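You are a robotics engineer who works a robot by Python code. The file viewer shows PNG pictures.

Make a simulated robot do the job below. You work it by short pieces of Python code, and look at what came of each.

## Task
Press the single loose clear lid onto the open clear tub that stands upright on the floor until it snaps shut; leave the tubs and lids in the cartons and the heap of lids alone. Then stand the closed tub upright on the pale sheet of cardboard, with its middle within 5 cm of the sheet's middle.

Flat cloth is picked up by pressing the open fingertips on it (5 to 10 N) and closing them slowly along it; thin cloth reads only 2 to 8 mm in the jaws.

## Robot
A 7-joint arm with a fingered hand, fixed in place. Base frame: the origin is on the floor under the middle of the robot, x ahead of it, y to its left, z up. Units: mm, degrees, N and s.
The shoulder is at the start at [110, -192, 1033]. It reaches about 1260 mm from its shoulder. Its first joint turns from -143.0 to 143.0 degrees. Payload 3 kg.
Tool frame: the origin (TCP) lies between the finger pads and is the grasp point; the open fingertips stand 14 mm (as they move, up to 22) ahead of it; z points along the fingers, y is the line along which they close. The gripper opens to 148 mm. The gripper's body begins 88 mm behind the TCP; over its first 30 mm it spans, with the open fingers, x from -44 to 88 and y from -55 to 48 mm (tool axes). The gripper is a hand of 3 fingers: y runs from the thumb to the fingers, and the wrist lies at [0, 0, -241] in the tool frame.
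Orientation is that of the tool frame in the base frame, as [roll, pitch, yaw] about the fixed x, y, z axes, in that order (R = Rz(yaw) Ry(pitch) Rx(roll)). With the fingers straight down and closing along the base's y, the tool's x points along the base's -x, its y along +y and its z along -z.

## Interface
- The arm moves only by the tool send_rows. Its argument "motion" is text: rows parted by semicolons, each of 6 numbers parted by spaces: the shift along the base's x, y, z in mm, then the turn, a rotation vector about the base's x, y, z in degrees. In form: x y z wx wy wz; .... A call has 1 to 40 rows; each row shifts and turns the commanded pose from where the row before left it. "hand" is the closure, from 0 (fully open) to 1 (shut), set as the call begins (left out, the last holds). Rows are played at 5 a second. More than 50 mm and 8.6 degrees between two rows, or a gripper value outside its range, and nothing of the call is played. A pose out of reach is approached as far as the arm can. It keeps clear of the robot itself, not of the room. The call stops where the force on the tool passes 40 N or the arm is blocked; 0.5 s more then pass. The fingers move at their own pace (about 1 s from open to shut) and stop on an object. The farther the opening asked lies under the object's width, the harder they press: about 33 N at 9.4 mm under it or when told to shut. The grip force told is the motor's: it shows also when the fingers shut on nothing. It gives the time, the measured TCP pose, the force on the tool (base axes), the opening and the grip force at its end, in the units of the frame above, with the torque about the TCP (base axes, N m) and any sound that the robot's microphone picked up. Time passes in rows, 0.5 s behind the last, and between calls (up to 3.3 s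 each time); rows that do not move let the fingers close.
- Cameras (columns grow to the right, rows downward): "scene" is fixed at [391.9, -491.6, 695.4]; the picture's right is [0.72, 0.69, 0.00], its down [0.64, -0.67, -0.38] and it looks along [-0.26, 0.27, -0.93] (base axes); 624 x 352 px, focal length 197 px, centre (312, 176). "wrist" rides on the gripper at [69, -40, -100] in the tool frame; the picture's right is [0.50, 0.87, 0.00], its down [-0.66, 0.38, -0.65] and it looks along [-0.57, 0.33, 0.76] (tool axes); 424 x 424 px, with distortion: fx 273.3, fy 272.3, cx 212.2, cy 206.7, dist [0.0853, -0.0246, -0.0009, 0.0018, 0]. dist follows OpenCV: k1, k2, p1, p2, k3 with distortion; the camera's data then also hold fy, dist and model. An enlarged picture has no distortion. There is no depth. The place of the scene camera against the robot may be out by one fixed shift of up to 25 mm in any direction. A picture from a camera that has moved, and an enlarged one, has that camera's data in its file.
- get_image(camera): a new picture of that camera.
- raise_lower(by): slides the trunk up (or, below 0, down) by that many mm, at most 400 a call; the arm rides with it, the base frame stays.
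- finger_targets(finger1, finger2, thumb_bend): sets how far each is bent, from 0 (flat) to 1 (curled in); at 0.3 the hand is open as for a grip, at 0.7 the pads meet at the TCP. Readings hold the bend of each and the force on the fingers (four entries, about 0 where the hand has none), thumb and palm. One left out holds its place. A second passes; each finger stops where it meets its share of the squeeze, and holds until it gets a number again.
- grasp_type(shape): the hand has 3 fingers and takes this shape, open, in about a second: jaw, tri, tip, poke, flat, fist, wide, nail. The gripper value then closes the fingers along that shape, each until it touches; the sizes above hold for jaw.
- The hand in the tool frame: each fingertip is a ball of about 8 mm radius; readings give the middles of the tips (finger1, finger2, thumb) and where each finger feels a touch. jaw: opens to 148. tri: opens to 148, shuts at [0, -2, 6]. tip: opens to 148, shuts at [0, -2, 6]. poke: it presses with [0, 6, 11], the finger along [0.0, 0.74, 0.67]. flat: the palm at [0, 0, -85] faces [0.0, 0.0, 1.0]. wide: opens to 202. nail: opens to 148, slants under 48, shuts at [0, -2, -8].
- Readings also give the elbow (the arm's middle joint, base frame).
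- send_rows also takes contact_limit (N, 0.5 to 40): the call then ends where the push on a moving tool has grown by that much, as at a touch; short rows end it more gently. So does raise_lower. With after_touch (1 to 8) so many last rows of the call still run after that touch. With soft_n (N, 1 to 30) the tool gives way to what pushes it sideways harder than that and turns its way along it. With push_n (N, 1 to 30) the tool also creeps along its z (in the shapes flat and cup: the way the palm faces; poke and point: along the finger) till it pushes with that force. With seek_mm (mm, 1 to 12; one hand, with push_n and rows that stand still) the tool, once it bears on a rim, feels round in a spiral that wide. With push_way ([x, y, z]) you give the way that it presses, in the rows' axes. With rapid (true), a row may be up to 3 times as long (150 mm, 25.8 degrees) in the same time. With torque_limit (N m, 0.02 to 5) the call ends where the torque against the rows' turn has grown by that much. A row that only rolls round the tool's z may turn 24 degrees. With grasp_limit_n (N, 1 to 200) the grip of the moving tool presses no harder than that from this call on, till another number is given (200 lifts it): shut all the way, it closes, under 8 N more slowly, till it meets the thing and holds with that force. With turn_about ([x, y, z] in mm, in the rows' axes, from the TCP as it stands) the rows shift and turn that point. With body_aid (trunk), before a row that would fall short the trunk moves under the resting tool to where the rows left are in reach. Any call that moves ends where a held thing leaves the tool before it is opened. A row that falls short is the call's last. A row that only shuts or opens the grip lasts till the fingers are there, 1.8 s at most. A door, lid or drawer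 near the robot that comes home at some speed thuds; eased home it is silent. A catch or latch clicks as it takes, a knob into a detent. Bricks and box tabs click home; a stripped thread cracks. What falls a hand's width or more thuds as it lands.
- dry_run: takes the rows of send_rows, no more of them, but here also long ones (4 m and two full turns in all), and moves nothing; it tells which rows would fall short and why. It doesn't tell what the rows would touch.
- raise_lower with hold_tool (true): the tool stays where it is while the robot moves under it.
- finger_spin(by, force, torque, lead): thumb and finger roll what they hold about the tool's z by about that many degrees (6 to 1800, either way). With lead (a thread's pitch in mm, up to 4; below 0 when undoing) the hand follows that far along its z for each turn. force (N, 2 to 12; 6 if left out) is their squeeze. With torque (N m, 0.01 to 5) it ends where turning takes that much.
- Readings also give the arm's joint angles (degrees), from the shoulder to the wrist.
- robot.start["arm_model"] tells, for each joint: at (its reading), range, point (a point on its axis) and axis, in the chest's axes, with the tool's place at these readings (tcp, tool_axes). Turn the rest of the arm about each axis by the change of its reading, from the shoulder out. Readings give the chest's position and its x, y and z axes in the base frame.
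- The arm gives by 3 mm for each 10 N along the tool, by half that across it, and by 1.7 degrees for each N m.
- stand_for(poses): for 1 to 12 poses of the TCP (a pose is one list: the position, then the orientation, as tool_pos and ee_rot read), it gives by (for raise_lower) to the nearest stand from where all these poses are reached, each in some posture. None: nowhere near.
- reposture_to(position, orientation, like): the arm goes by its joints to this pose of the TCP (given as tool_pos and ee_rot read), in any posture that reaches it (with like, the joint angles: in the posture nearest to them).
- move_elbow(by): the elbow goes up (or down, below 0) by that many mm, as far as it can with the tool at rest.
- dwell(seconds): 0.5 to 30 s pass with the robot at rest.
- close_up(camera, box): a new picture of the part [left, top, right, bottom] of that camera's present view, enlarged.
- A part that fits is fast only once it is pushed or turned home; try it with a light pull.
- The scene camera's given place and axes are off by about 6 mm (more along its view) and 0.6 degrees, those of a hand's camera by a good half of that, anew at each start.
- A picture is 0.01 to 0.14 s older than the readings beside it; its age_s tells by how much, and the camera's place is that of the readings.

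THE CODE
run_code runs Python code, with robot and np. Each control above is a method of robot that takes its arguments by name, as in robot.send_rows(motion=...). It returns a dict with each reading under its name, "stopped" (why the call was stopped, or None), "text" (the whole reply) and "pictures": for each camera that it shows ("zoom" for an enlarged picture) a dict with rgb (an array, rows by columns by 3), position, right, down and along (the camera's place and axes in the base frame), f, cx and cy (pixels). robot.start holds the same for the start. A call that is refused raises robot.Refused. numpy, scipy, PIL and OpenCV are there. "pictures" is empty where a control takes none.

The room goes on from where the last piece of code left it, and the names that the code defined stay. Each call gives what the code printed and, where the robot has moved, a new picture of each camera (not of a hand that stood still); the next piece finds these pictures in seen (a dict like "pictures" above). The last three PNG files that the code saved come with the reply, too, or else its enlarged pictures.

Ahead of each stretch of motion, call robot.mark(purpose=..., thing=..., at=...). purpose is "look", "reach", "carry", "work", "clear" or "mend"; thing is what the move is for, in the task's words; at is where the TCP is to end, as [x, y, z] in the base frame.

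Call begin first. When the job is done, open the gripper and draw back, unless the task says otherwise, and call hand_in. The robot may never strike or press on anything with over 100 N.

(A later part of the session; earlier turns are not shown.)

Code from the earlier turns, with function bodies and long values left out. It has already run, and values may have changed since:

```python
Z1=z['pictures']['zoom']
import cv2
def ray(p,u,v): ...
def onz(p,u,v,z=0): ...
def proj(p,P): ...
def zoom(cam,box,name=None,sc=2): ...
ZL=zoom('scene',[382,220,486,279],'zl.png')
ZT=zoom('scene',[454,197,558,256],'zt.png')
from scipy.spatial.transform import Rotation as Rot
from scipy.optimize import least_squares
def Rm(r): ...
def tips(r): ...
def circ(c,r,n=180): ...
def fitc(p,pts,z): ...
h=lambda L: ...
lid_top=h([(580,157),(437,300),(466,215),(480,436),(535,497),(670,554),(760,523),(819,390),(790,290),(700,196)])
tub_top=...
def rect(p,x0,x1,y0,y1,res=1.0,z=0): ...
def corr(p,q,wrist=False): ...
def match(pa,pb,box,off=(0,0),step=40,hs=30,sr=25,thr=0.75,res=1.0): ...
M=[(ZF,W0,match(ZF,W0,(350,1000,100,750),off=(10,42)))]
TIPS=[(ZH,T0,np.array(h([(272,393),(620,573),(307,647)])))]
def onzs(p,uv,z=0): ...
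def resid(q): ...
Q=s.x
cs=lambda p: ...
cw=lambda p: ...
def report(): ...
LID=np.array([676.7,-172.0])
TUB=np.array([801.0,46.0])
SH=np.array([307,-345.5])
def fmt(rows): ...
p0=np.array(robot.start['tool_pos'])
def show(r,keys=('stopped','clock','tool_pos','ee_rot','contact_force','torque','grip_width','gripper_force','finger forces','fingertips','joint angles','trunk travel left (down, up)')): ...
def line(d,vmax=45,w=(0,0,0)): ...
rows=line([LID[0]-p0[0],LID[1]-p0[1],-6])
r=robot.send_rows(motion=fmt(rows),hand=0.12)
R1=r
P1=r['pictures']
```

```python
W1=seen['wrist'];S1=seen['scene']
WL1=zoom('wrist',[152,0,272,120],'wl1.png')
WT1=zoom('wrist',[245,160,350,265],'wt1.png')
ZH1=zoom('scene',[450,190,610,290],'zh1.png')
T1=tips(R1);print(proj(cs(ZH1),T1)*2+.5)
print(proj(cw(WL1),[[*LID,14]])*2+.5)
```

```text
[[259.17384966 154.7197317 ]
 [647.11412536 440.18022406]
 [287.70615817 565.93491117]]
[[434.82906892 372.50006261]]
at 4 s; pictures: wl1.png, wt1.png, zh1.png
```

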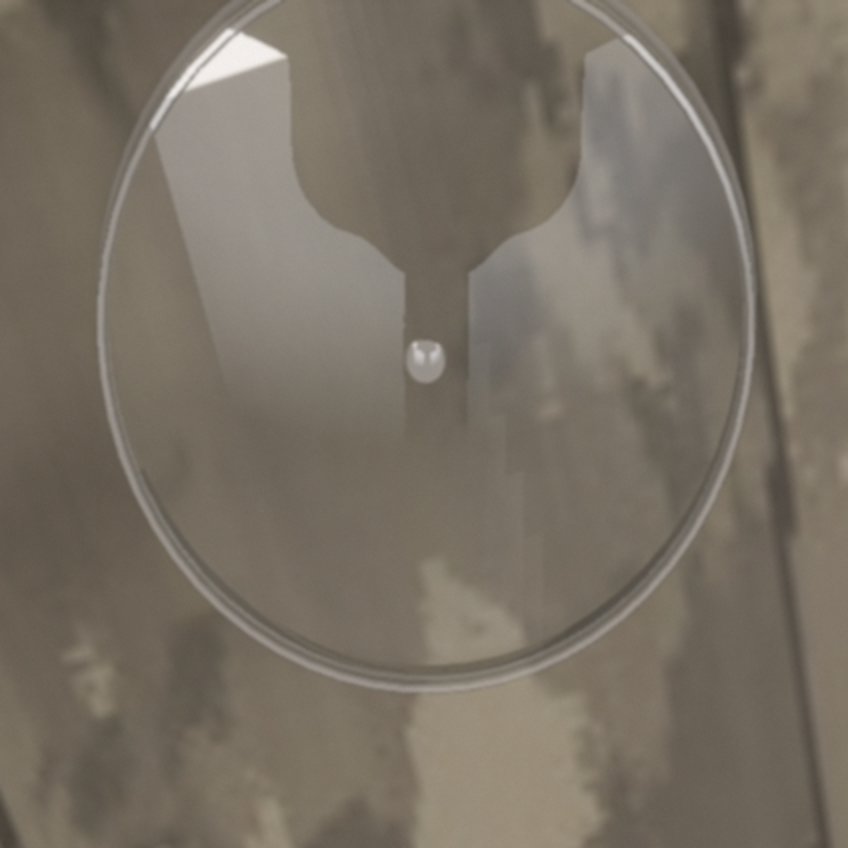

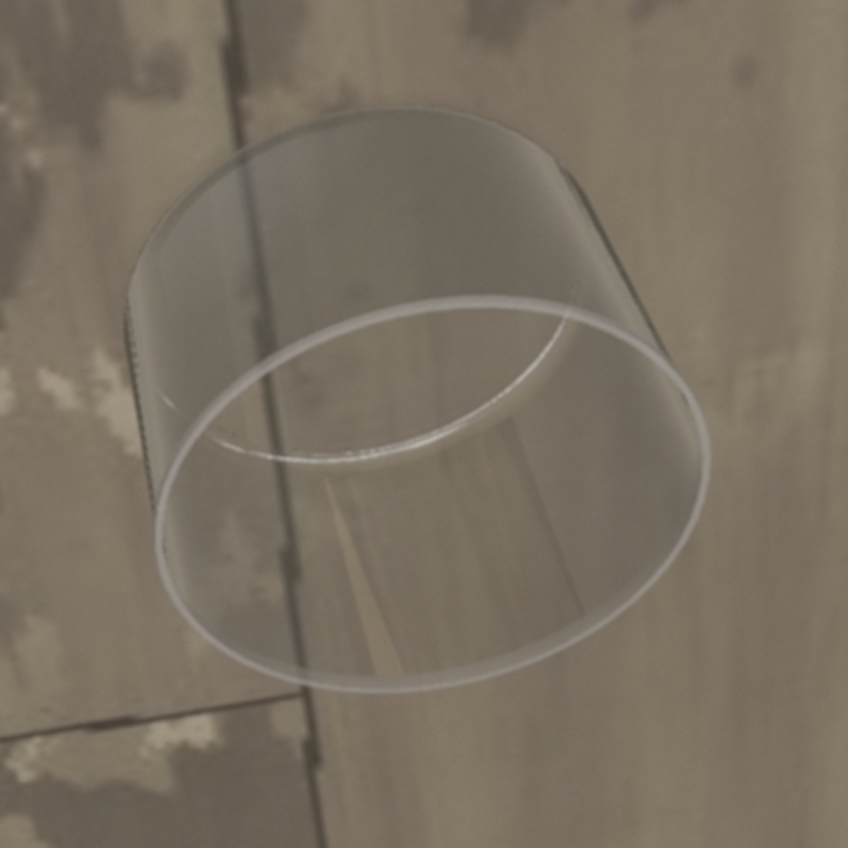

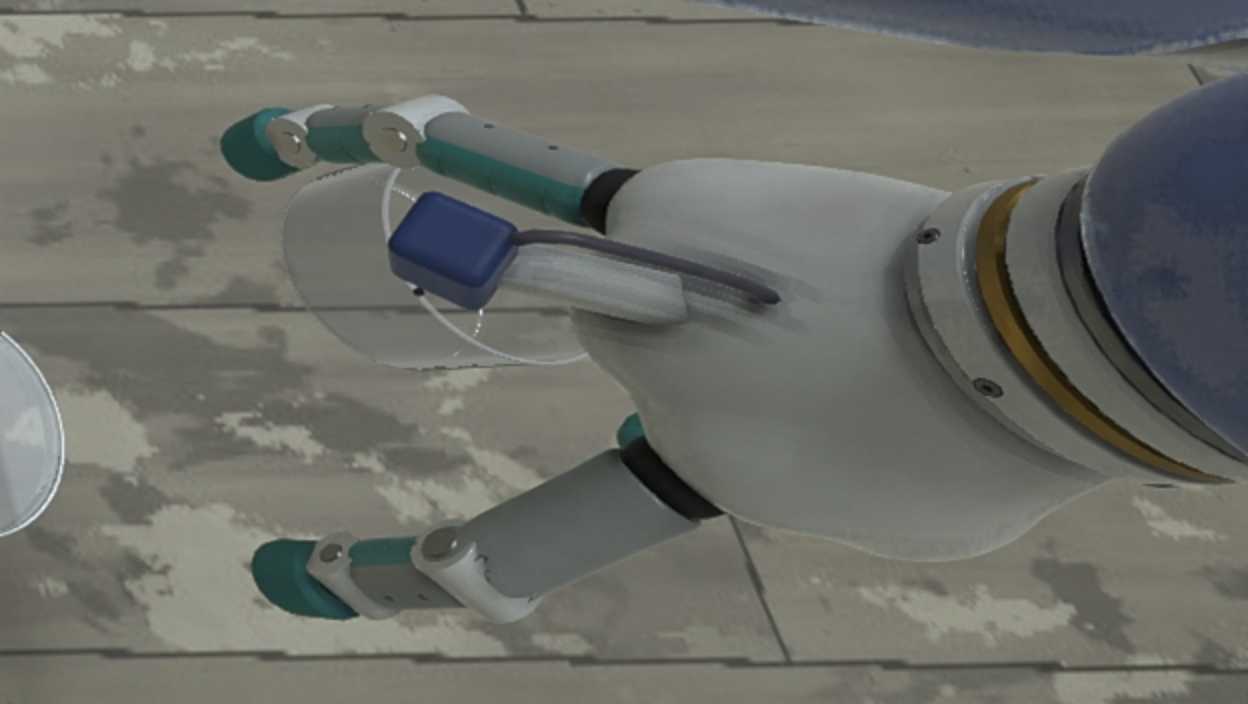

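```python
M.append((Z1,W1,match(Z1,W1,(520,1050,-350,300),off=(10,27),step=30,hs=25,sr=15)))
print(len(M[1][2]))
TIPS.append((ZH1,T1[[0,2]],np.array(h([(252,146),(285,573)]))))
NUB=[(ZL,h([(623.5,350)])[0],False),(WL1,h([(426,361)])[0],True)]
def tri(obs):
    A=np.zeros((3,3));b=np.zeros(3);L=[]
    for p,uv in obs:
        o,d=ray(p,*uv);d=d/np.linalg.norm(d);Mx=np.eye(3)-np.outer(d,d);A+=Mx;b+=Mx@o;L.append((Mx,o))
    X=np.linalg.solve(A,b);return X,[round(float(np.linalg.norm(m@(X-o))),2) for m,o in L]
s=least_squares(resid,Q,loss='soft_l1');Q=s.x;print(Q.round(2),np.abs(s.fun[12:]).mean(),s.fun[-10:].round(2))
report()
print('nub',tri([(cw(p) if w else cs(p),uv) for p,uv,w in NUB]))
wl_top=h([(101,320),(120,185),(160,115),(230,35),(630,38),(700,115),(750,300),(725,465),(640,595),(540,665),(425,689),(300,660),(200,580),(125,455)])
for z in(12,14,16):print('wlid',z,fitc(cw(WL1),wl_top,z))
wt_top=h([(157,540),(180,455),(260,365),(370,312),(480,297),(600,320),(680,378),(709,460),(680,550),(590,632),(480,680),(380,692),(260,672),(185,618)])
for z in(58,62,66):print('wtub',z,fitc(cw(WT1),wt_top,z))
print(fitc(cw(WT1),h([(135,275),(180,200),(245,148),(330,115),(400,107),(480,118),(550,153)]),0))
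```

```text
43
[14.08 16.04 10.83  0.58  0.1  -0.05  0.33  6.84  1.9   0.14 -0.22  0.02] 0.3497530068751774 [-0.32  1.32 -1.75  0.23 -0.02 -0.54  1.79  1.99  0.59 -3.2 ]
lid top 10 (array([ 678.5, -170.7,   51.5]), np.float64(0.56))
lid top 12 (array([ 677.7, -171.6,   51.4]), np.float64(0.56))
lid top 14 (array([ 676.9, -172.5,   51.2]), np.float64(0.56))
lid top 16 (array([ 676.2, -173.4,   51.1]), np.float64(0.55))
lid bot (array([ 677.1, -172.9,   53.6]), np.float64(0.28))
tub top 55 (array([806.4,  52.2,  51.6]), np.float64(0.6))
tub top 60 (array([803.3,  48.1,  51.2]), np.float64(0.6))
tub top 65 (array([800.2,  44. ,  50.8]), np.float64(0.59))
tub top 70 (array([797.2,  40. ,  50.4]), np.float64(0.59))
tub bot (array([801.7,  45.3,  48. ]), np.float64(0.27))
[[-116.  -295.9    2. ]
 [ 449.2 -746.9    2. ]
 [ 728.9 -395.8    2. ]
 [ 286.9  -39.     2. ]] [ 306.42990891 -345.85847933    2.        ]
nub (array([ 676.9890765 , -172.79815975,   12.28638643]), [0.09, 0.09])
wlid 12 (array([ 676.9, -172.7,   51.6]), np.float64(0.67))
wlid 14 (array([ 676.6, -172.9,   51.3]), np.float64(0.66))
wlid 16 (array([ 676.2, -173.1,   51. ]), np.float64(0.66))
wtub 58 (array([804.6,  50.8,  51.9]), np.float64(0.83))
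wtub 62 (array([802.1,  47.4,  51.2]), np.float64(0.82))
wtub 66 (array([799.6,  44. ,  50.6]), np.float64(0.81))
(array([801.1,  46.5,  48.3]), np.float64(0.2))
at 4 s; pictures: none, as the robot has not moved
```

```python
LID=np.array([677.0,-172.8]);TUB=np.array([801.8,46.3])
robot.mark(purpose='reach',thing='the loose clear lid',at=[677,-171,108])
r=robot.raise_lower(by=-150);show(r);R2=r
W2=robot.get_image(camera='wrist')['pictures']['wrist']
WL2=zoom('wrist',[112,10,312,210],'wl2.png')
ZH2=zoom('scene',[400,190,560,290],'zh2.png')
T2=tips(R2);print(proj(cs(ZH2),T2)*2+.5)
print(proj(cw(WL2),[[*LID,12.3]])*2+.5)
WF2=zoom('wrist',[172,240,252,320],'wf2.png')
print(proj(cw(WF2),T2[1])*2+.5,proj(WF2,T2[1])*2+.5)
```

```text
clock: 6.6
tool_pos: [677.1, -172.4, 109.8]
ee_rot: [-179.9, 0.1, -180.0]
contact_force: [-0.1, 0.4, 0.0]
torque: [-0.03, 0.0, -0.01]
grip_width: 130.3
gripper_force: 0.0
shape: jaw
bend: [0.35, 0.35, 0.35]
finger forces: [0.0, 0.0, 0.1, 0.0, 0.0, 0.1]
fingertips: [[63.0, 37.4, 5.8], [-63.2, 37.3, 6.6], [0.4, -72.6, 6.1]]
joint angles: [-30.5, 4.7, 29.9, 21.4, 58.9, -34.0, -63.3]
elbow: [441.1, -293.1, 416.2]
trunk travel left (down, up): [0.0, 890.0]
chest position: [-1.5, 1.9, 798.5]
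chest axes: [[1.0, 0.0, 0.0015], [0.0, 1.0, -0.0014], [-0.0015, 0.0014, 1.0]]
[[338.36531954 232.17859408]
 [615.33613757 452.07711128]
 [336.91718731 546.82901013]]
[[426.3447359  385.76499268]]
[[441.1038513  307.93620899]] [[434.73190899 403.33268609]]
at 7 s; pictures: scene, wrist, wl2.png, zh2.png, wf2.png
```

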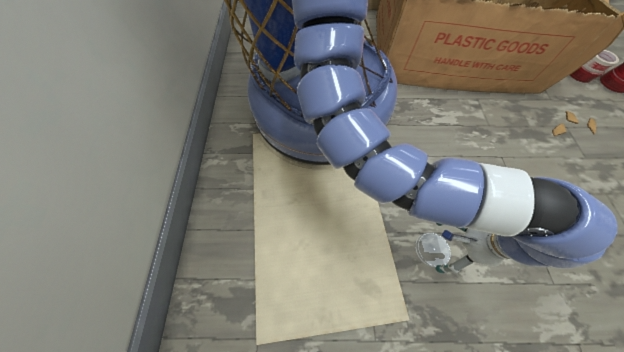

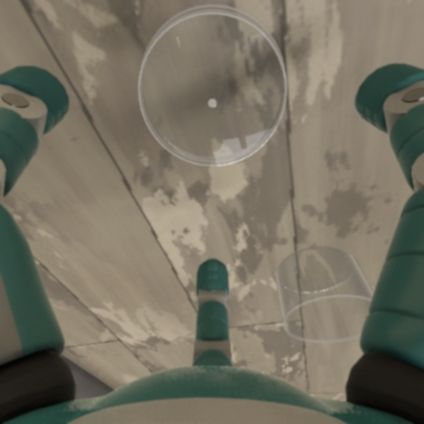

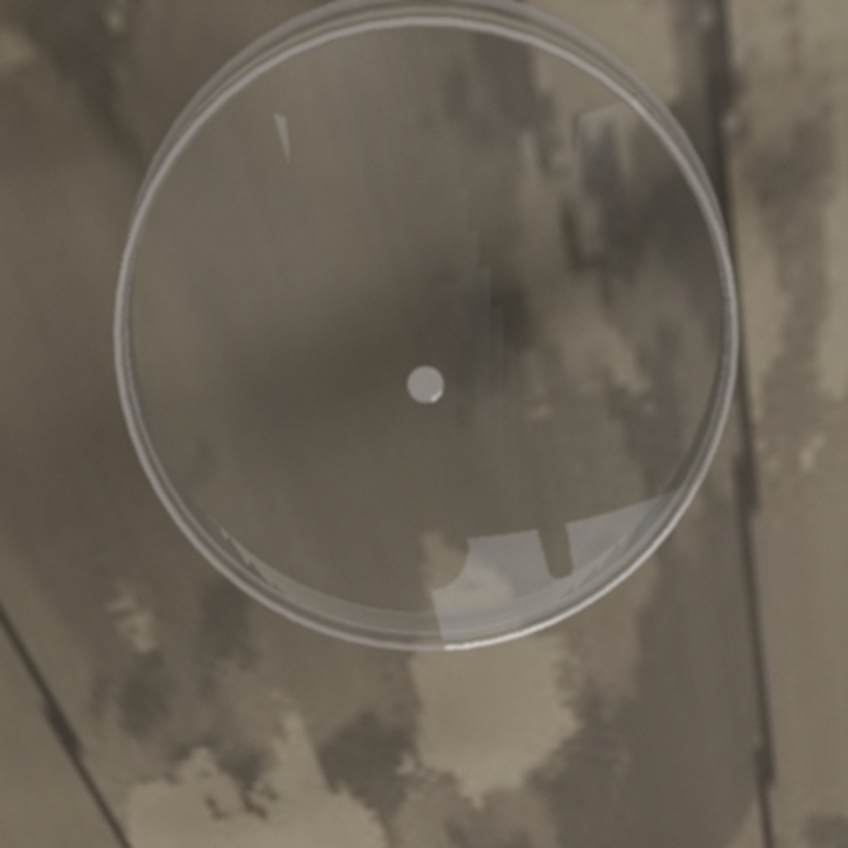

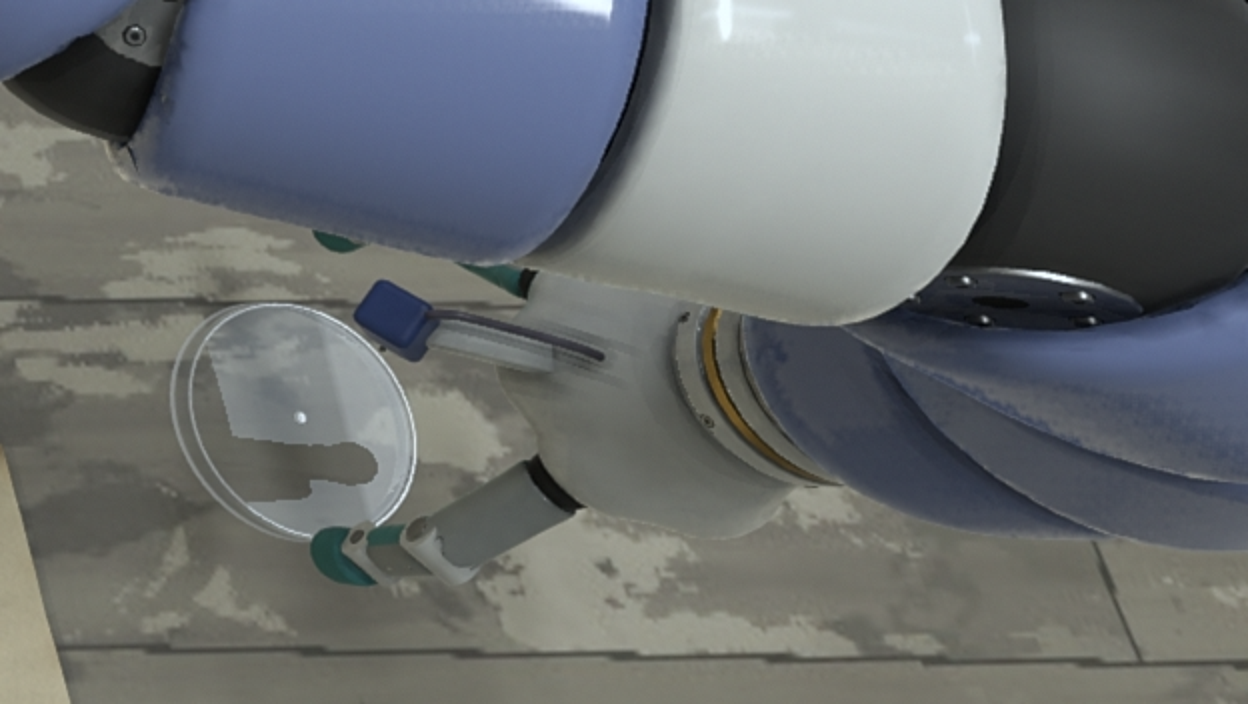

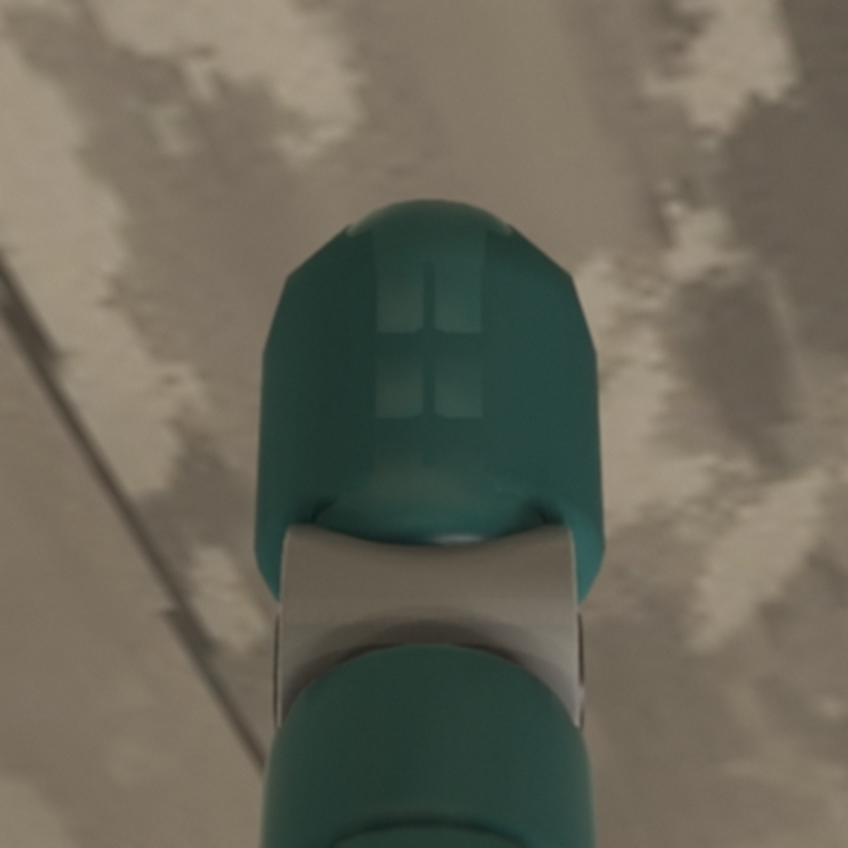

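```python
robot.mark(purpose='reach',thing='the loose clear lid',at=[677,-173,15])
r=robot.send_rows(motion='0 -0.2 -18 0 0 0; 0 -0.4 -32 0 0 0; 0 -0.2 -24 0 0 0; 0 0 -11 0 0 0');print(r['tool_pos'],r['contact_force'])
dz=15.2-r['tool_pos'][2]
r=robot.send_rows(motion=fmt([[0,0,dz*.4,0,0,0],[0,0,dz*.3,0,0,0],[0,0,dz*.2,0,0,0],[0,0,dz*.1,0,0,0]]),contact_limit=3);show(r);R3=r
WL3=zoom('wrist',[72,40,352,320],'wl3.png')
ZL3=zoom('scene',[390,215,510,283],'zl3.png')
print(proj(cw(WL3),[[*LID,12.3]])*2+.5)
```

```text
[677.0, -172.7, 23.6] [0.6, -2.0, -0.8]
clock: 9.1
tool_pos: [677.1, -172.8, 14.4]
ee_rot: [-180.0, 0.1, -180.0]
contact_force: [-0.4, 0.1, 0.2]
torque: [-0.01, -0.01, 0.01]
grip_width: 130.3
gripper_force: 0.1
shape: jaw
bend: [0.35, 0.35, 0.35]
finger forces: [0.0, 0.1, 0.0, 0.1, 0.0, 0.0]
fingertips: [[63.0, 37.4, 5.8], [-63.2, 37.3, 6.6], [0.4, -72.6, 6.1]]
joint angles: [-37.6, 4.5, 26.5, 16.9, 51.0, -29.9, -70.1]
elbow: [434.5, -259.9, 363.0]
joints allow a turn about the tool's z of: [250.0, -100.0]
trunk travel left (down, up): [0.0, 890.0]
chest position: [-1.5, 2.0, 798.5]
chest axes: [[1.0, 0.0, 0.0014], [0.0, 1.0, -0.0015], [-0.0014, 0.0015, 1.0]]
[[429.44253312 418.00877781]]
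at 9 s; pictures: scene, wrist, wl3.png, zl3.png
```

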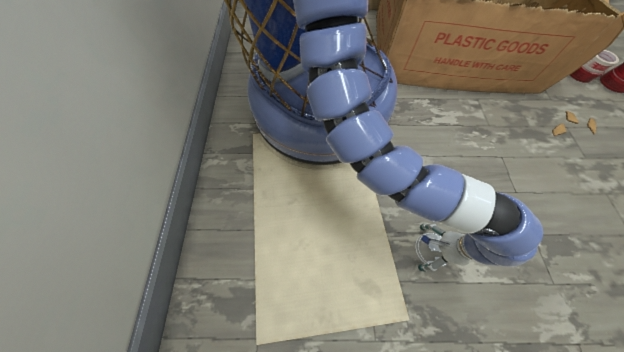

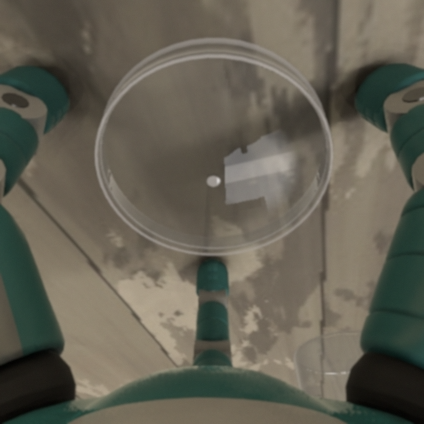

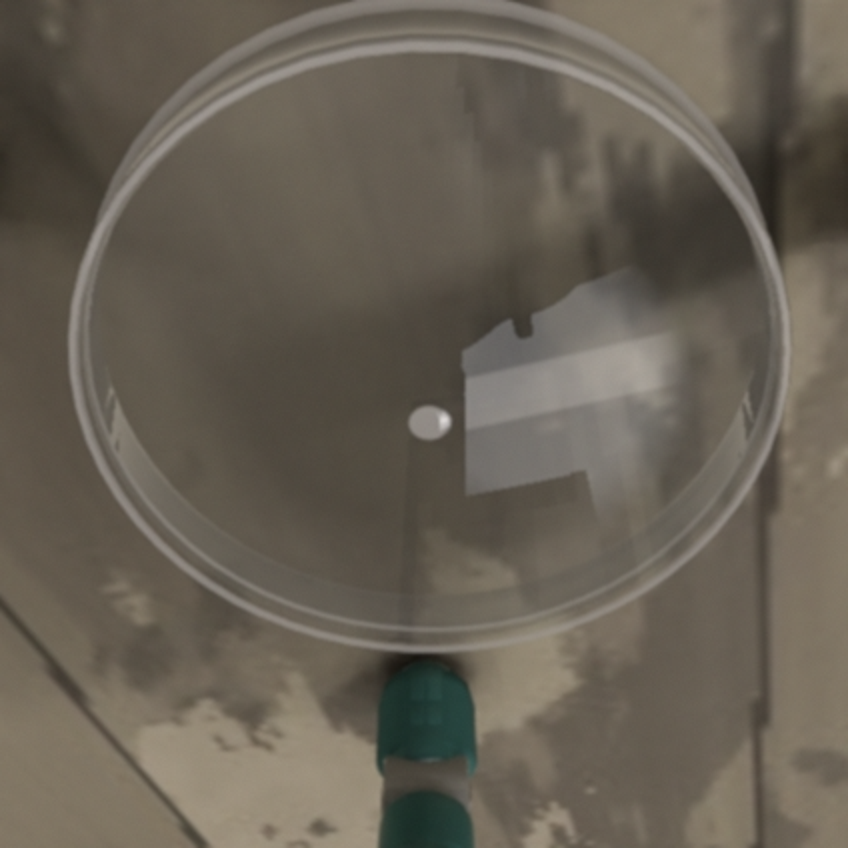

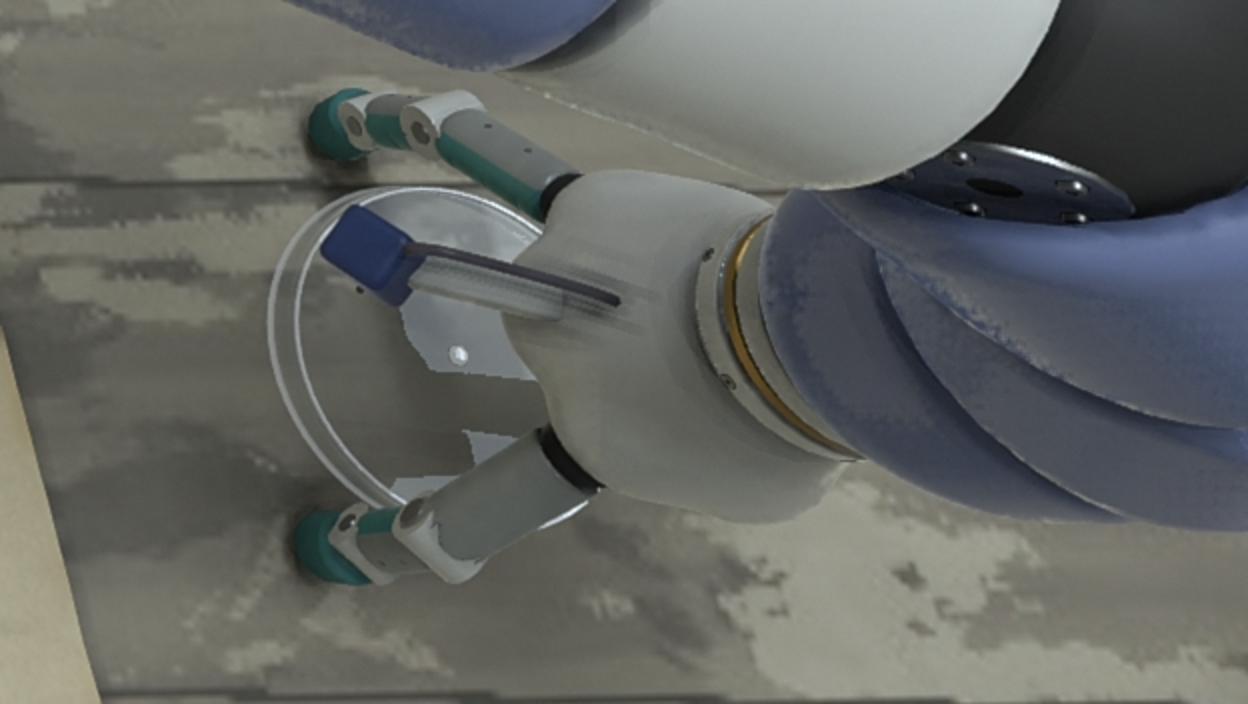

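```python
robot.mark(purpose='reach',thing='the loose clear lid',at=[677,-173,15])
r=robot.send_rows(motion='0 0 0 0 0 0; 0 0 0 0 0 0; 0 0 0 0 0 0',hand=0.45,grasp_limit_n=18);show(r);R4=r
WL4=zoom('wrist',[62,20,362,320],'wl4.png')
ZL4=zoom('scene',[390,215,510,283],'zl4.png')
```

```text
clock: 10.6
tool_pos: [677.3, -172.2, 14.6]
ee_rot: [-179.9, 0.1, -180.0]
contact_force: [0.3, 1.4, 2.5]
mean force: [-0.3, 0.52, 1.15]
torque: [-0.05, 0.0, -0.01]
grip_width: 98.7
gripper_force: 18.0
shape: jaw
bend: [0.43, 0.44, 0.44]
finger forces: [15.1, 14.8, 0.1, 0.0, 12.3, 0.0]
fingertips: [[49.8, 27.8, 6.4], [-49.5, 26.7, 6.6], [0.4, -58.6, 6.7]]
touch: [[45.3, 26.2, 5.9], [-45.3, 25.0, 6.9], [-0.2, -53.5, 6.9]]
joint angles: [-37.6, 4.5, 26.6, 16.9, 51.0, -29.9, -70.0]
elbow: [434.5, -259.9, 363.0]
joints allow a turn about the tool's z of: [250.0, -100.0]
trunk travel left (down, up): [0.0, 890.0]
chest position: [-1.6, 2.0, 798.5]
chest axes: [[1.0, 0.0, 0.0016], [0.0, 1.0, -0.0015], [-0.0016, 0.0015, 1.0]]
at 11 s; pictures: scene, wrist, wl4.png, zl4.png
```

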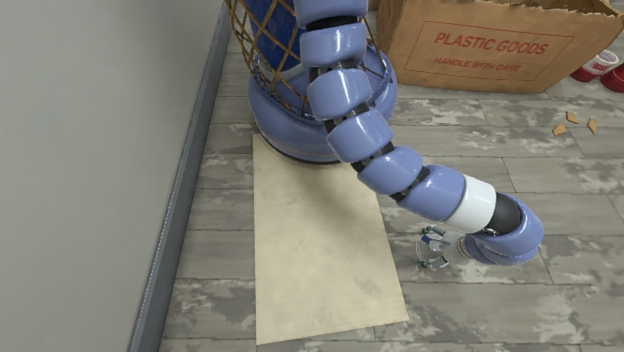

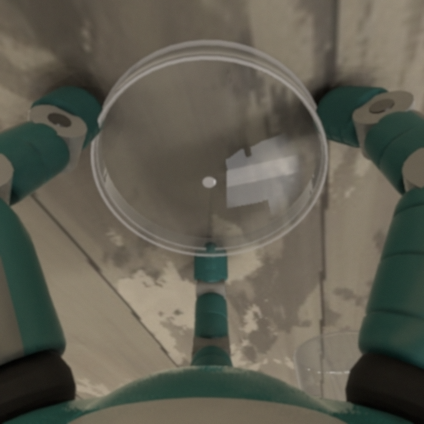

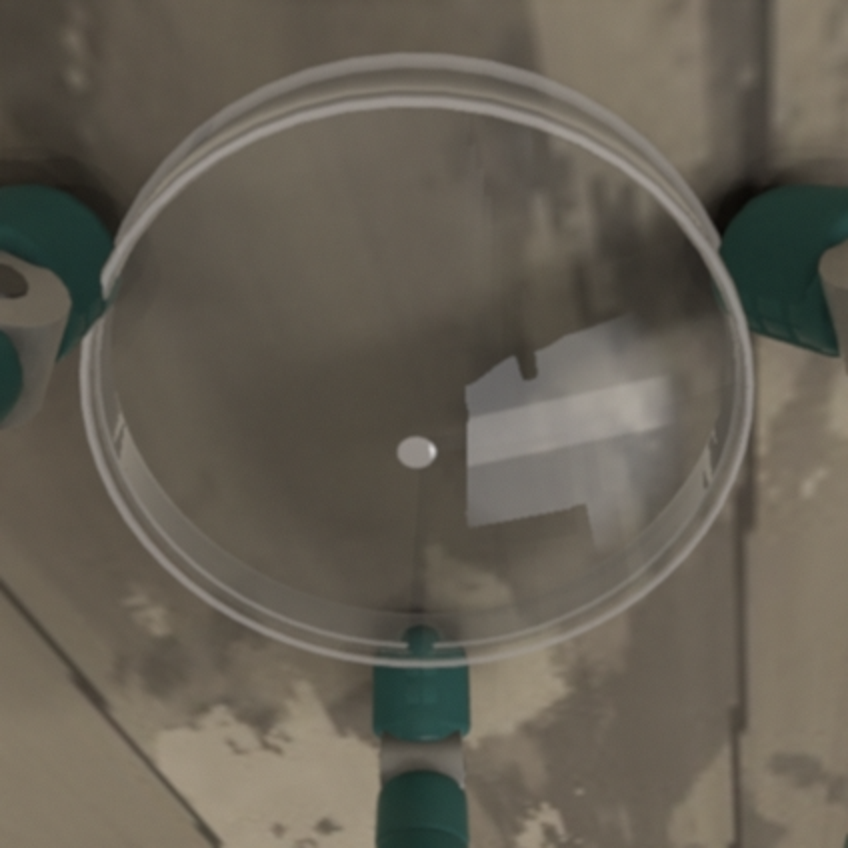

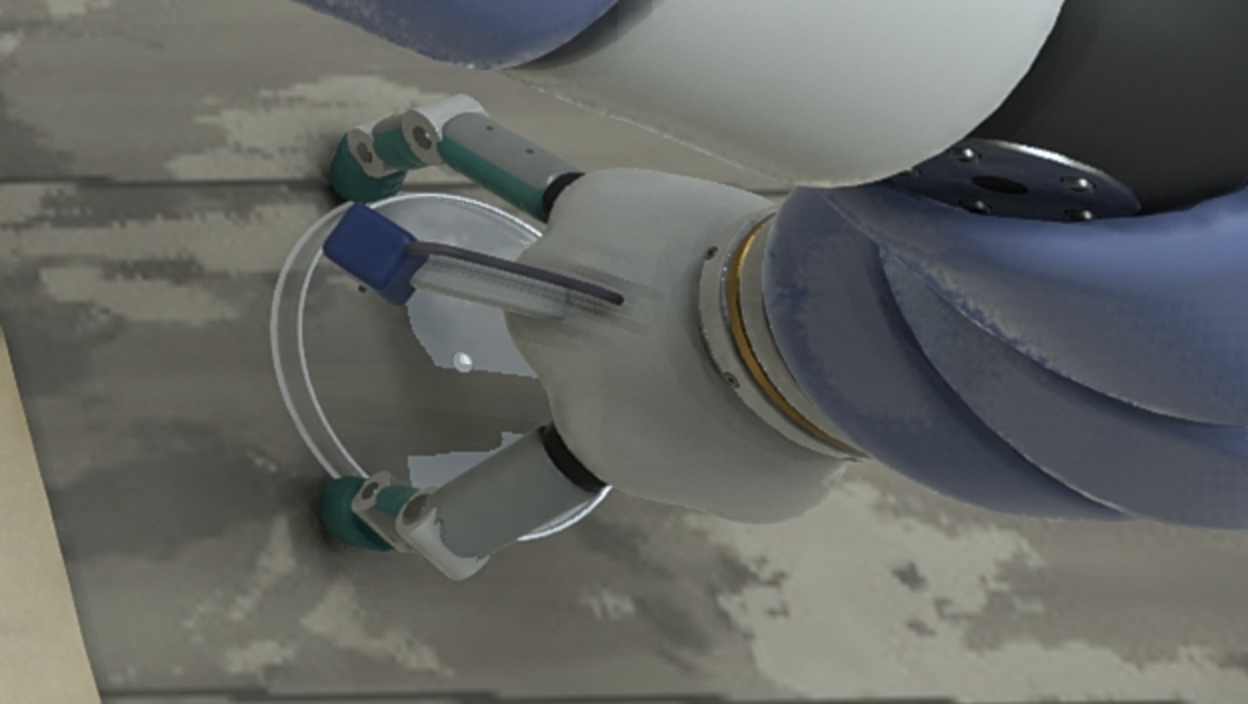

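```python
from scipy.interpolate import PchipInterpolator
def curve(pts,vmax=35):
    pts=np.array(pts,float);t=np.r_[0,np.cumsum(np.linalg.norm(np.diff(pts,axis=0),axis=1))]
    f=PchipInterpolator(t,pts);tt=np.linspace(0,t[-1],500);X=f(tt);s=np.r_[0,np.cumsum(np.linalg.norm(np.diff(X,axis=0),axis=1))]
    k=np.array([r[0] for r in line([s[-1],0,0],vmax)]);sk=np.r_[0,np.cumsum(k)]
    P=np.array([np.interp(sk,s,X[:,i]) for i in range(3)]).T
    return [[*d,0,0,0] for d in np.diff(P,axis=0)]
a=np.array([677.1,-172.8,14.5]);b=np.array([TUB[0]-0.5,TUB[1]+1,96])
mid=lambda f,z:[*(a[:2]+f*(b[:2]-a[:2])),z]
rows=curve([a,mid(0.01,40),mid(0.15,88),mid(0.45,112),mid(0.85,110),b])
print(np.round(rows,1)[:,:3])
print(robot.dry_run(motion=fmt(rows+[[0,0,-45,0,0,0]]))['text'])
```

```text
[[ 0.3  0.4 10.7]
 [ 2.6  4.6 25.3]
 [ 9.5 16.9 27.2]
 [13.7 24.3 18.5]
 [15.5 27.5 11.6]
 [16.4 29.   4.1]
 [16.5 29.3 -0.2]
 [16.5 29.3 -0.7]
 [16.5 29.3 -1.4]
 [12.  21.2 -8.9]
 [ 4.7  8.4 -4.7]]
every row is in reach
fingertips at the last pose, as now bent (base frame): [[751.0, 75.0, 46.0], [850.0, 74.0, 46.0], [801.0, -12.0, 45.0]]
at 11 s; pictures: scene, wrist
```

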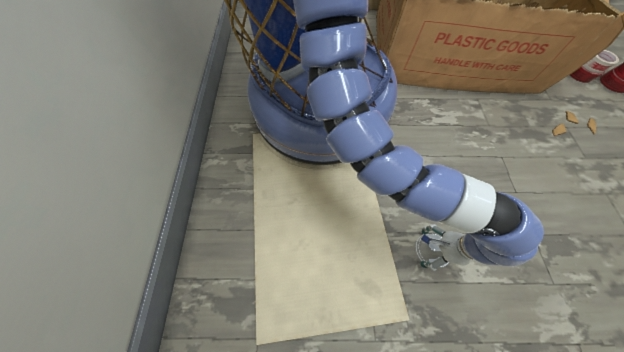

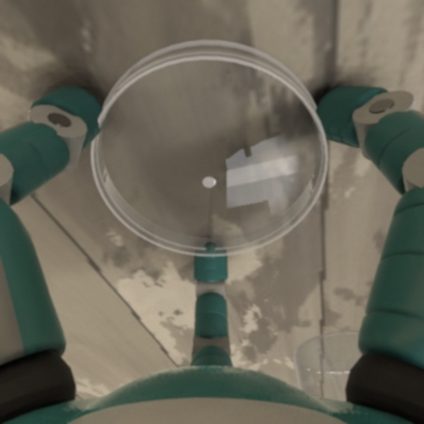

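```python
robot.mark(purpose='carry',thing='the loose clear lid',at=list(map(float,b)))
r=robot.send_rows(motion=fmt(rows));show(r)
r=robot.dwell(seconds=0.5);R5=r;print(r['tool_pos'],r['ee_rot'],r.get('mean force'))
WL5=zoom('wrist',[62,0,362,300],'wl5.png')
ZT5=zoom('scene',[464,193,574,255],'zt5.png')
```

```text
clock: 13.4
tool_pos: [803.0, 49.4, 96.6]
ee_rot: [-180.0, 0.1, -180.0]
contact_force: [0.4, 0.6, 0.5]
torque: [0.0, 0.0, 0.03]
grip_width: 97.6
gripper_force: 17.8
shape: jaw
bend: [0.44, 0.44, 0.44]
finger forces: [13.9, 13.7, 0.1, 0.1, 12.5, 0.1]
fingertips: [[49.8, 25.6, 5.9], [-49.5, 25.5, 6.1], [0.2, -59.6, 6.9]]
touch: [[44.5, 24.1, 5.9], [-45.3, 23.6, 6.5], [-0.6, -55.7, 6.0]]
joint angles: [-43.4, 18.0, 15.7, 6.9, 17.9, -28.7, -74.2]
elbow: [558.6, -17.4, 457.8]
joints allow a turn about the tool's z of: [250.0, -100.0]
trunk travel left (down, up): [0.0, 890.0]
chest position: [-0.0, 1.5, 800.3]
chest axes: [[1.0, 0.0, 0.0009], [0.0, 1.0, -0.0023], [-0.0009, 0.0023, 1.0]]
[802.7, 49.5, 96.2] [-180.0, 0.1, -180.0] [0.22, 0.2, 0.03]
at 14 s; pictures: scene, wrist, wl5.png, zt5.png
```

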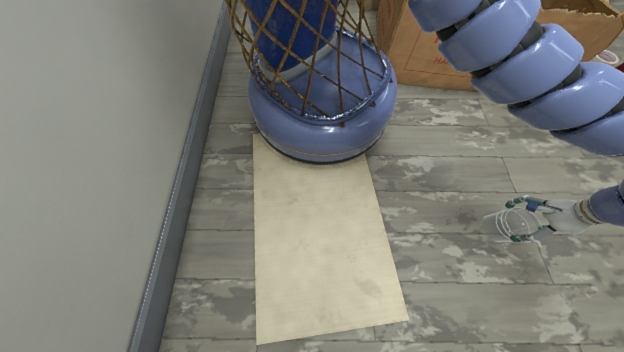

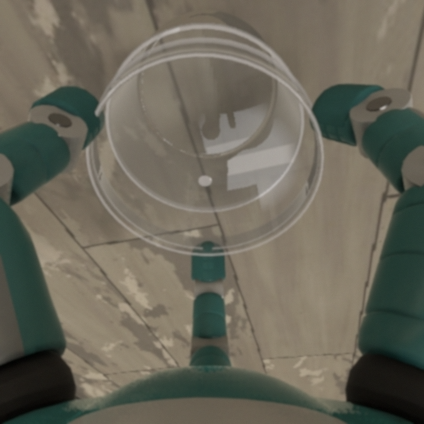

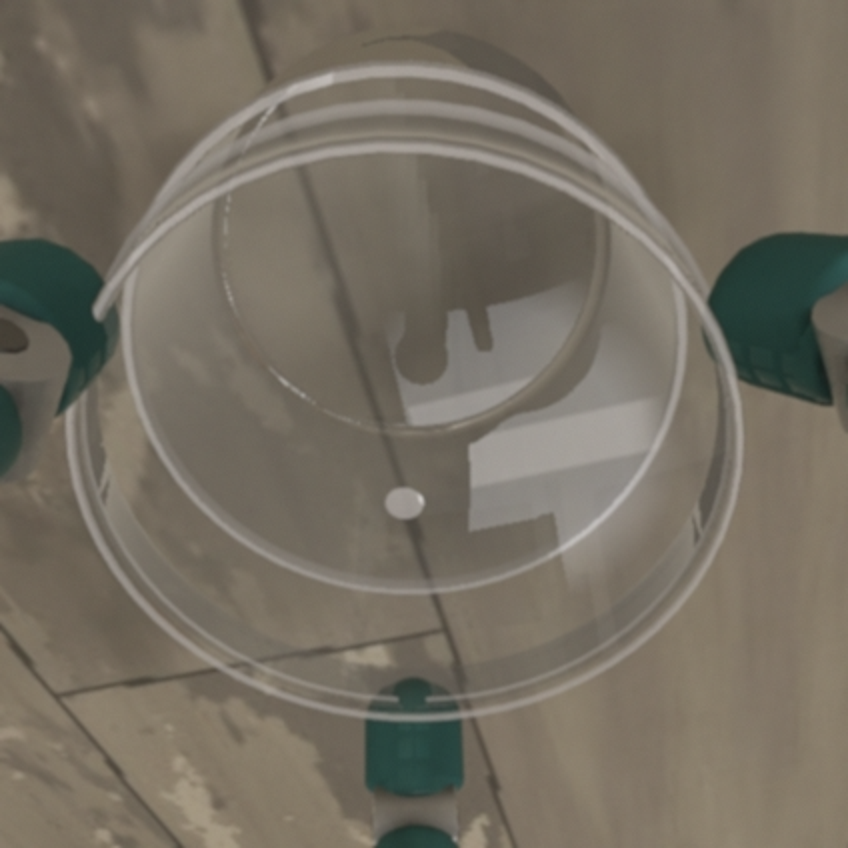

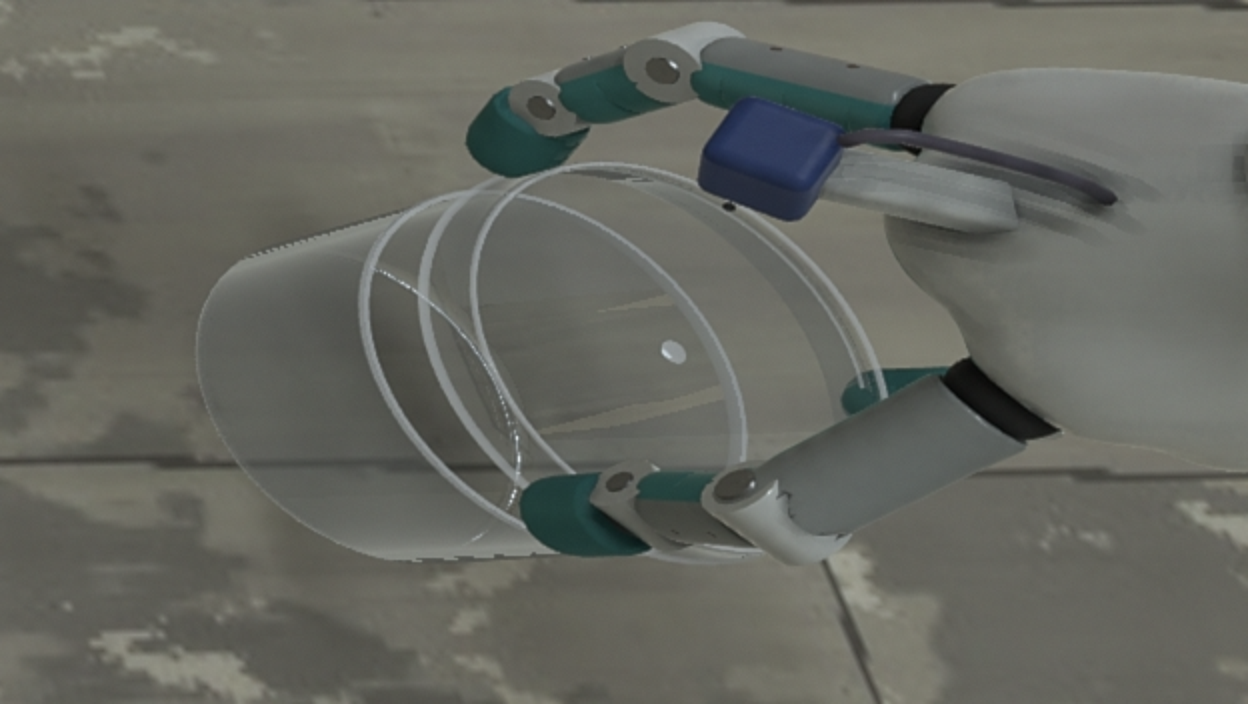

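```python
from scipy.ndimage import map_coordinates
def ring(q,n=120):
    a=np.linspace(0,2*np.pi,n,endpoint=False);P=np.c_[q[3]*np.cos(a),q[3]*np.sin(a),np.zeros(n)]
    if len(q)>4:P=Rot.from_rotvec([q[4],q[5],0],degrees=True).apply(P)
    return P+q[:3]
def dist2ring(p,pts,q):
    uv=proj(p,ring(q,1440));pts=np.array(pts);D=np.linalg.norm(uv[None]-pts[:,None],axis=2);i=D.argmin(1)
    t=uv[(i+1)%1440]-uv[i-1];t/=np.linalg.norm(t,axis=1)[:,None];e=pts-uv[i]
    return e[:,0]*t[:,1]-e[:,1]*t[:,0]
def snap(p,q,w=3,minc=6):
    g=cv2.GaussianBlur(p['rgb'].astype(np.float32)[...,2],(0,0),0.8);uv=proj(p,ring(q));t=np.roll(uv,-1,0)-np.roll(uv,1,0);t/=np.linalg.norm(t,axis=1)[:,None];nn=np.c_[t[:,1],-t[:,0]]
    s=np.linspace(-w-3,w+3,int(8*(w+3))+1);out=[]
    for u,n in zip(uv,nn):
        X=u+s[:,None]*n
        if X.min()<1 or X[:,0].max()>g.shape[1]-2 or X[:,1].max()>g.shape[0]-2:continue
        v=map_coordinates(g,[X[:,1],X[:,0]],order=3 if 0 else 1)
        rr=v[12:-12]-np.maximum(v[:-24],v[24:])*0.5-np.minimum(v[:-24],v[24:])*0.5;i=rr.argmax()
        if v[12+i]-max(v[i],v[i+24])>minc and 0<i<len(rr)-1:out.append(X[12+i])
    return np.array(out)
def fitring(obs,q0,iters=3):
    q=np.array(q0,float)
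    q=least_squares(lambda q:np.concatenate([dist2ring(p,pts,q) for p,pts in obs]),q,loss='soft_l1').x
    for it in range(iters):
        ob=[(p,snap(p,q,w=2)) for p,_ in obs]
        s=least_squares(lambda q:np.concatenate([dist2ring(p,pts,q) for p,pts in ob]),q,loss='cauchy',f_scale=0.5);q=s.x
    return q.round(2),[len(o[1]) for o in ob],np.median(np.abs(s.fun)).round(2)
w_rim=h([(400,69),(300,88),(500,88),(127,310),(160,450),(260,550),(420,591),(560,553),(650,460),(682,340)])
s_rim=h([(364,300),(385,235),(450,197),(560,208),(650,265),(720,355),(742,430),(390,400),(450,477)])
print('rim',fitring([(cw(WL5),w_rim),(cs(ZT5),s_rim)],[*TUB,62,50.5]))
print('rim',fitring([(cw(WL5),w_rim),(cs(ZT5),s_rim),(cw(WT1),wt_top),(cs(ZT),tub_top)],[*TUB,62,50.5]))
w_lt=h([(400,148),(250,180),(150,245),(550,178),(660,255),(738,430),(700,565),(600,665),(420,718),(250,680),(130,580),(71,440)])
s_lt=h([(474,290),(490,220),(540,177),(600,164),(680,180),(800,255),(860,330),(885,390),(500,385),(550,450)])
print('lid top',fitring([(cw(WL5),w_lt),(cs(ZT5),s_lt)],[*TUB,95,52,0,0]))
print('nub',tri([(cw(WL5),h([(405,503)])[0]),(cs(ZT5),h([(673.5,352)])[0])]))
print('lid on floor',fitring([(cw(WL1),wl_top),(cs(ZL),lid_top)],[*LID,13,52,0,0]))
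print(R5['fingertips'])
```

```text
rim (array([799.8 ,  42.75,  66.35,  49.76]), [110, 89], np.float64(0.25))
rim (array([799.27,  42.57,  66.9 ,  49.66]), [95, 89, 91, 120], np.float64(0.25))
lid top (array([8.0394e+02, 4.5840e+01, 9.6550e+01, 5.1440e+01, 7.5000e-01,
       4.0000e-02]), [114, 82], np.float64(0.23))
nub (array([803.67141516,  45.81340954,  95.58455399]), [0.05, 0.05])
lid on floor (array([ 6.7678e+02, -1.7295e+02,  1.4390e+01,  5.1300e+01, -0.0000e+00,
       -8.0000e-02]), [100, 120], np.float64(0.13))
[[49.8, 25.6, 5.9], [-49.1, 25.2, 5.7], [0.2, -59.6, 6.9]]
at 14 s; pictures: none, as the robot has not moved
```

```python
for z in (1,3):print(fitc(cw(WL5),h([(225,260),(240,330),(300,397),(420,432),(520,400),(580,325),(600,240),(232,185)]),z))
robot.mark(purpose='carry',thing='the loose clear lid',at=[798.8,46.5,85])
r=robot.send_rows(motion='-2 -1.6 -5 -0.35 0 0; -1.4 -1 -4 -0.3 0 0; -0.5 -0.3 -2 0 0 0; 0 0 0 0 0 0',contact_limit=4);show(r);R6=r
WL6=zoom('wrist',[62,0,362,300],'wl6.png')
ZT6=zoom('scene',[464,193,574,255],'zt6.png')
```

```text
(array([801.5,  43.3,  46. ]), np.float64(1.06))
(array([800.9,  43. ,  45.6]), np.float64(1.05))
clock: 15.1
tool_pos: [797.2, 44.8, 85.5]
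ee_rot: [-179.5, -0.3, -180.0]
contact_force: [0.4, 0.3, -0.1]
torque: [-0.01, 0.01, 0.0]
grip_width: 96.9
gripper_force: 17.7
shape: jaw
bend: [0.44, 0.44, 0.44]
finger forces: [15.0, 14.7, 0.0, 0.0, 12.7, 0.0]
fingertips: [[49.7, 27.7, 5.7], [-49.4, 26.2, 5.6], [0.3, -59.0, 6.0]]
touch: [[44.4, 24.0, 5.7], [-45.0, 23.5, 5.4], [-0.4, -55.8, 4.7]]
joint angles: [-43.3, 17.8, 15.5, 6.8, 17.7, -28.4, -74.2]
elbow: [558.2, -21.0, 450.6]
joints allow a turn about the tool's z of: [250.0, -100.0]
trunk travel left (down, up): [0.0, 890.0]
chest position: [-0.0, 1.4, 800.3]
chest axes: [[1.0, 0.0, 0.0009], [0.0, 1.0, -0.0023], [-0.0009, 0.0023, 1.0]]
at 15 s; pictures: scene, wrist, wl6.png, zt6.png
```

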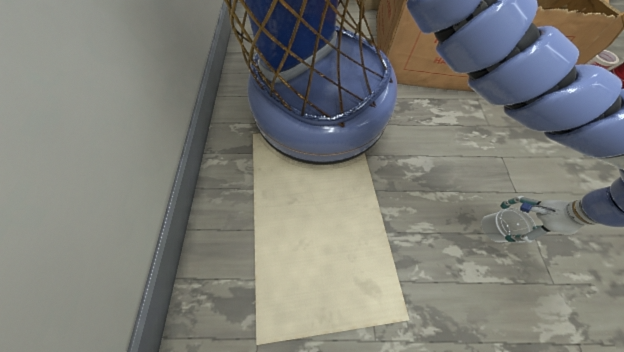

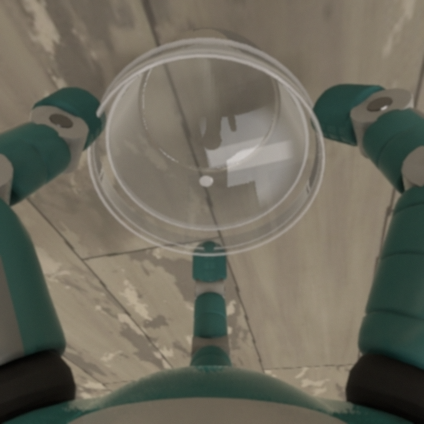

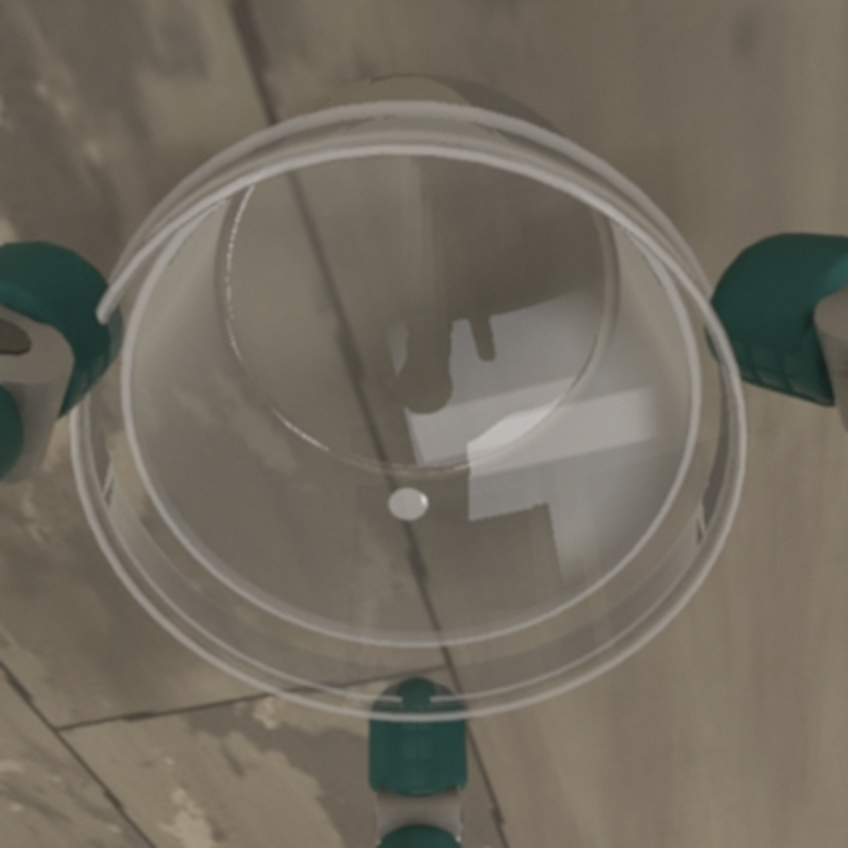

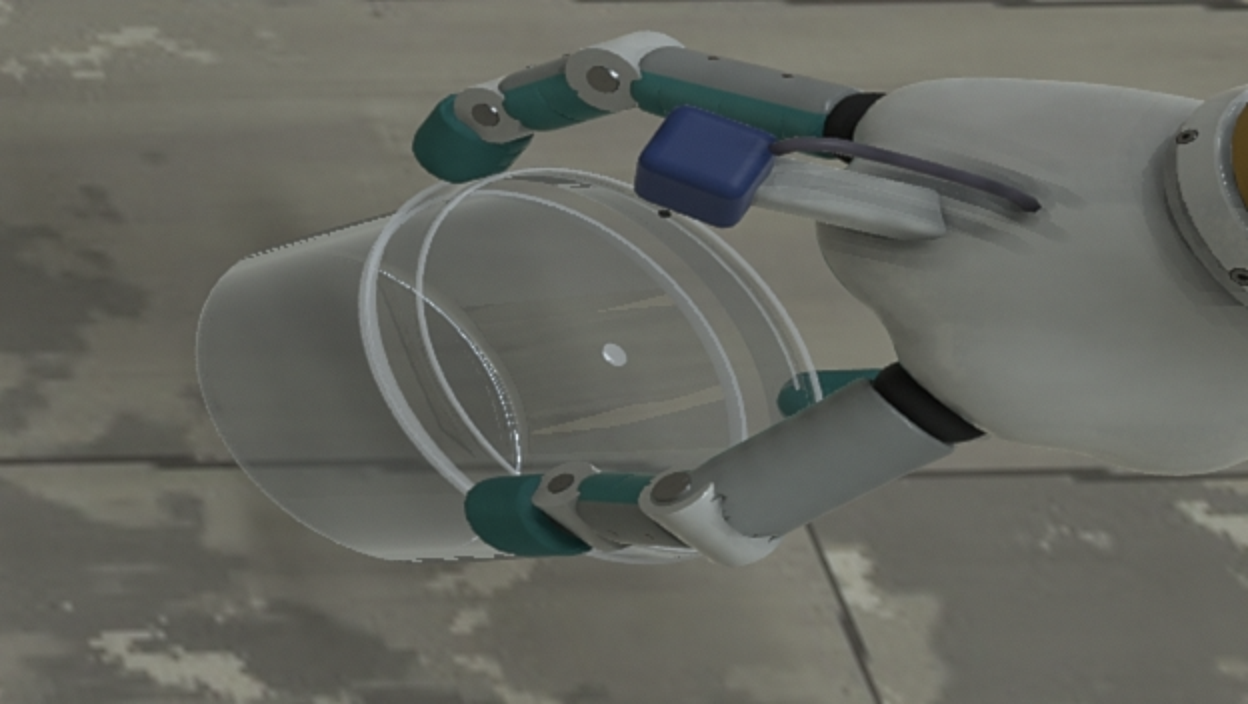

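```python
w_rim6=h([(127,380),(145,280),(185,230),(165,505),(270,605),(420,643),(570,605),(670,505),(695,390),(670,280)])
s_rim6=h([(560,208),(650,265),(720,355),(742,430),(364,300),(390,400)])
print('rim',fitring([(cw(WL6),w_rim6),(cs(ZT),tub_top)],[799.6,42.7,66.5,49.7]))
w_lt6=h([(400,149),(250,182),(150,250),(550,178),(660,252),(742,430),(703,565),(603,665),(420,718),(250,680),(133,580),(75,440)])
s_lt6=h([(420,290),(436,225),(485,183),(545,172),(620,186),(740,265),(795,335),(819,395),(445,385),(495,450)])
print('lid top',fitring([(cw(WL6),w_lt6),(cs(ZT6),s_lt6)],[799,42,85,51.4,0,0]))
print('nub',tri([(cw(WL6),h([(408.5,504)])[0]),(cs(ZT6),h([(614.5,355)])[0])]))
for z in (1,3):print(fitc(cw(WL6),h([(230,280),(245,365),(300,432),(420,468),(530,432),(590,355),(608,270),(240,215)]),z))
```

```text
rim (array([800.19,  44.48,  65.18,  50.2 ]), [99, 120], np.float64(0.46))
lid top (array([ 7.9945e+02,  4.3470e+01,  8.5700e+01,  5.1230e+01,  5.5000e-01,
       -1.8000e-01]), [80, 74], np.float64(0.25))
nub (array([800.79654079,  44.95423771,  82.30688642]), [0.06, 0.06])
(array([800.6,  44.4,  45.4]), np.float64(0.8))
(array([799.9,  44.1,  44.9]), np.float64(0.79))
at 15 s; pictures: none, as the robot has not moved
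```

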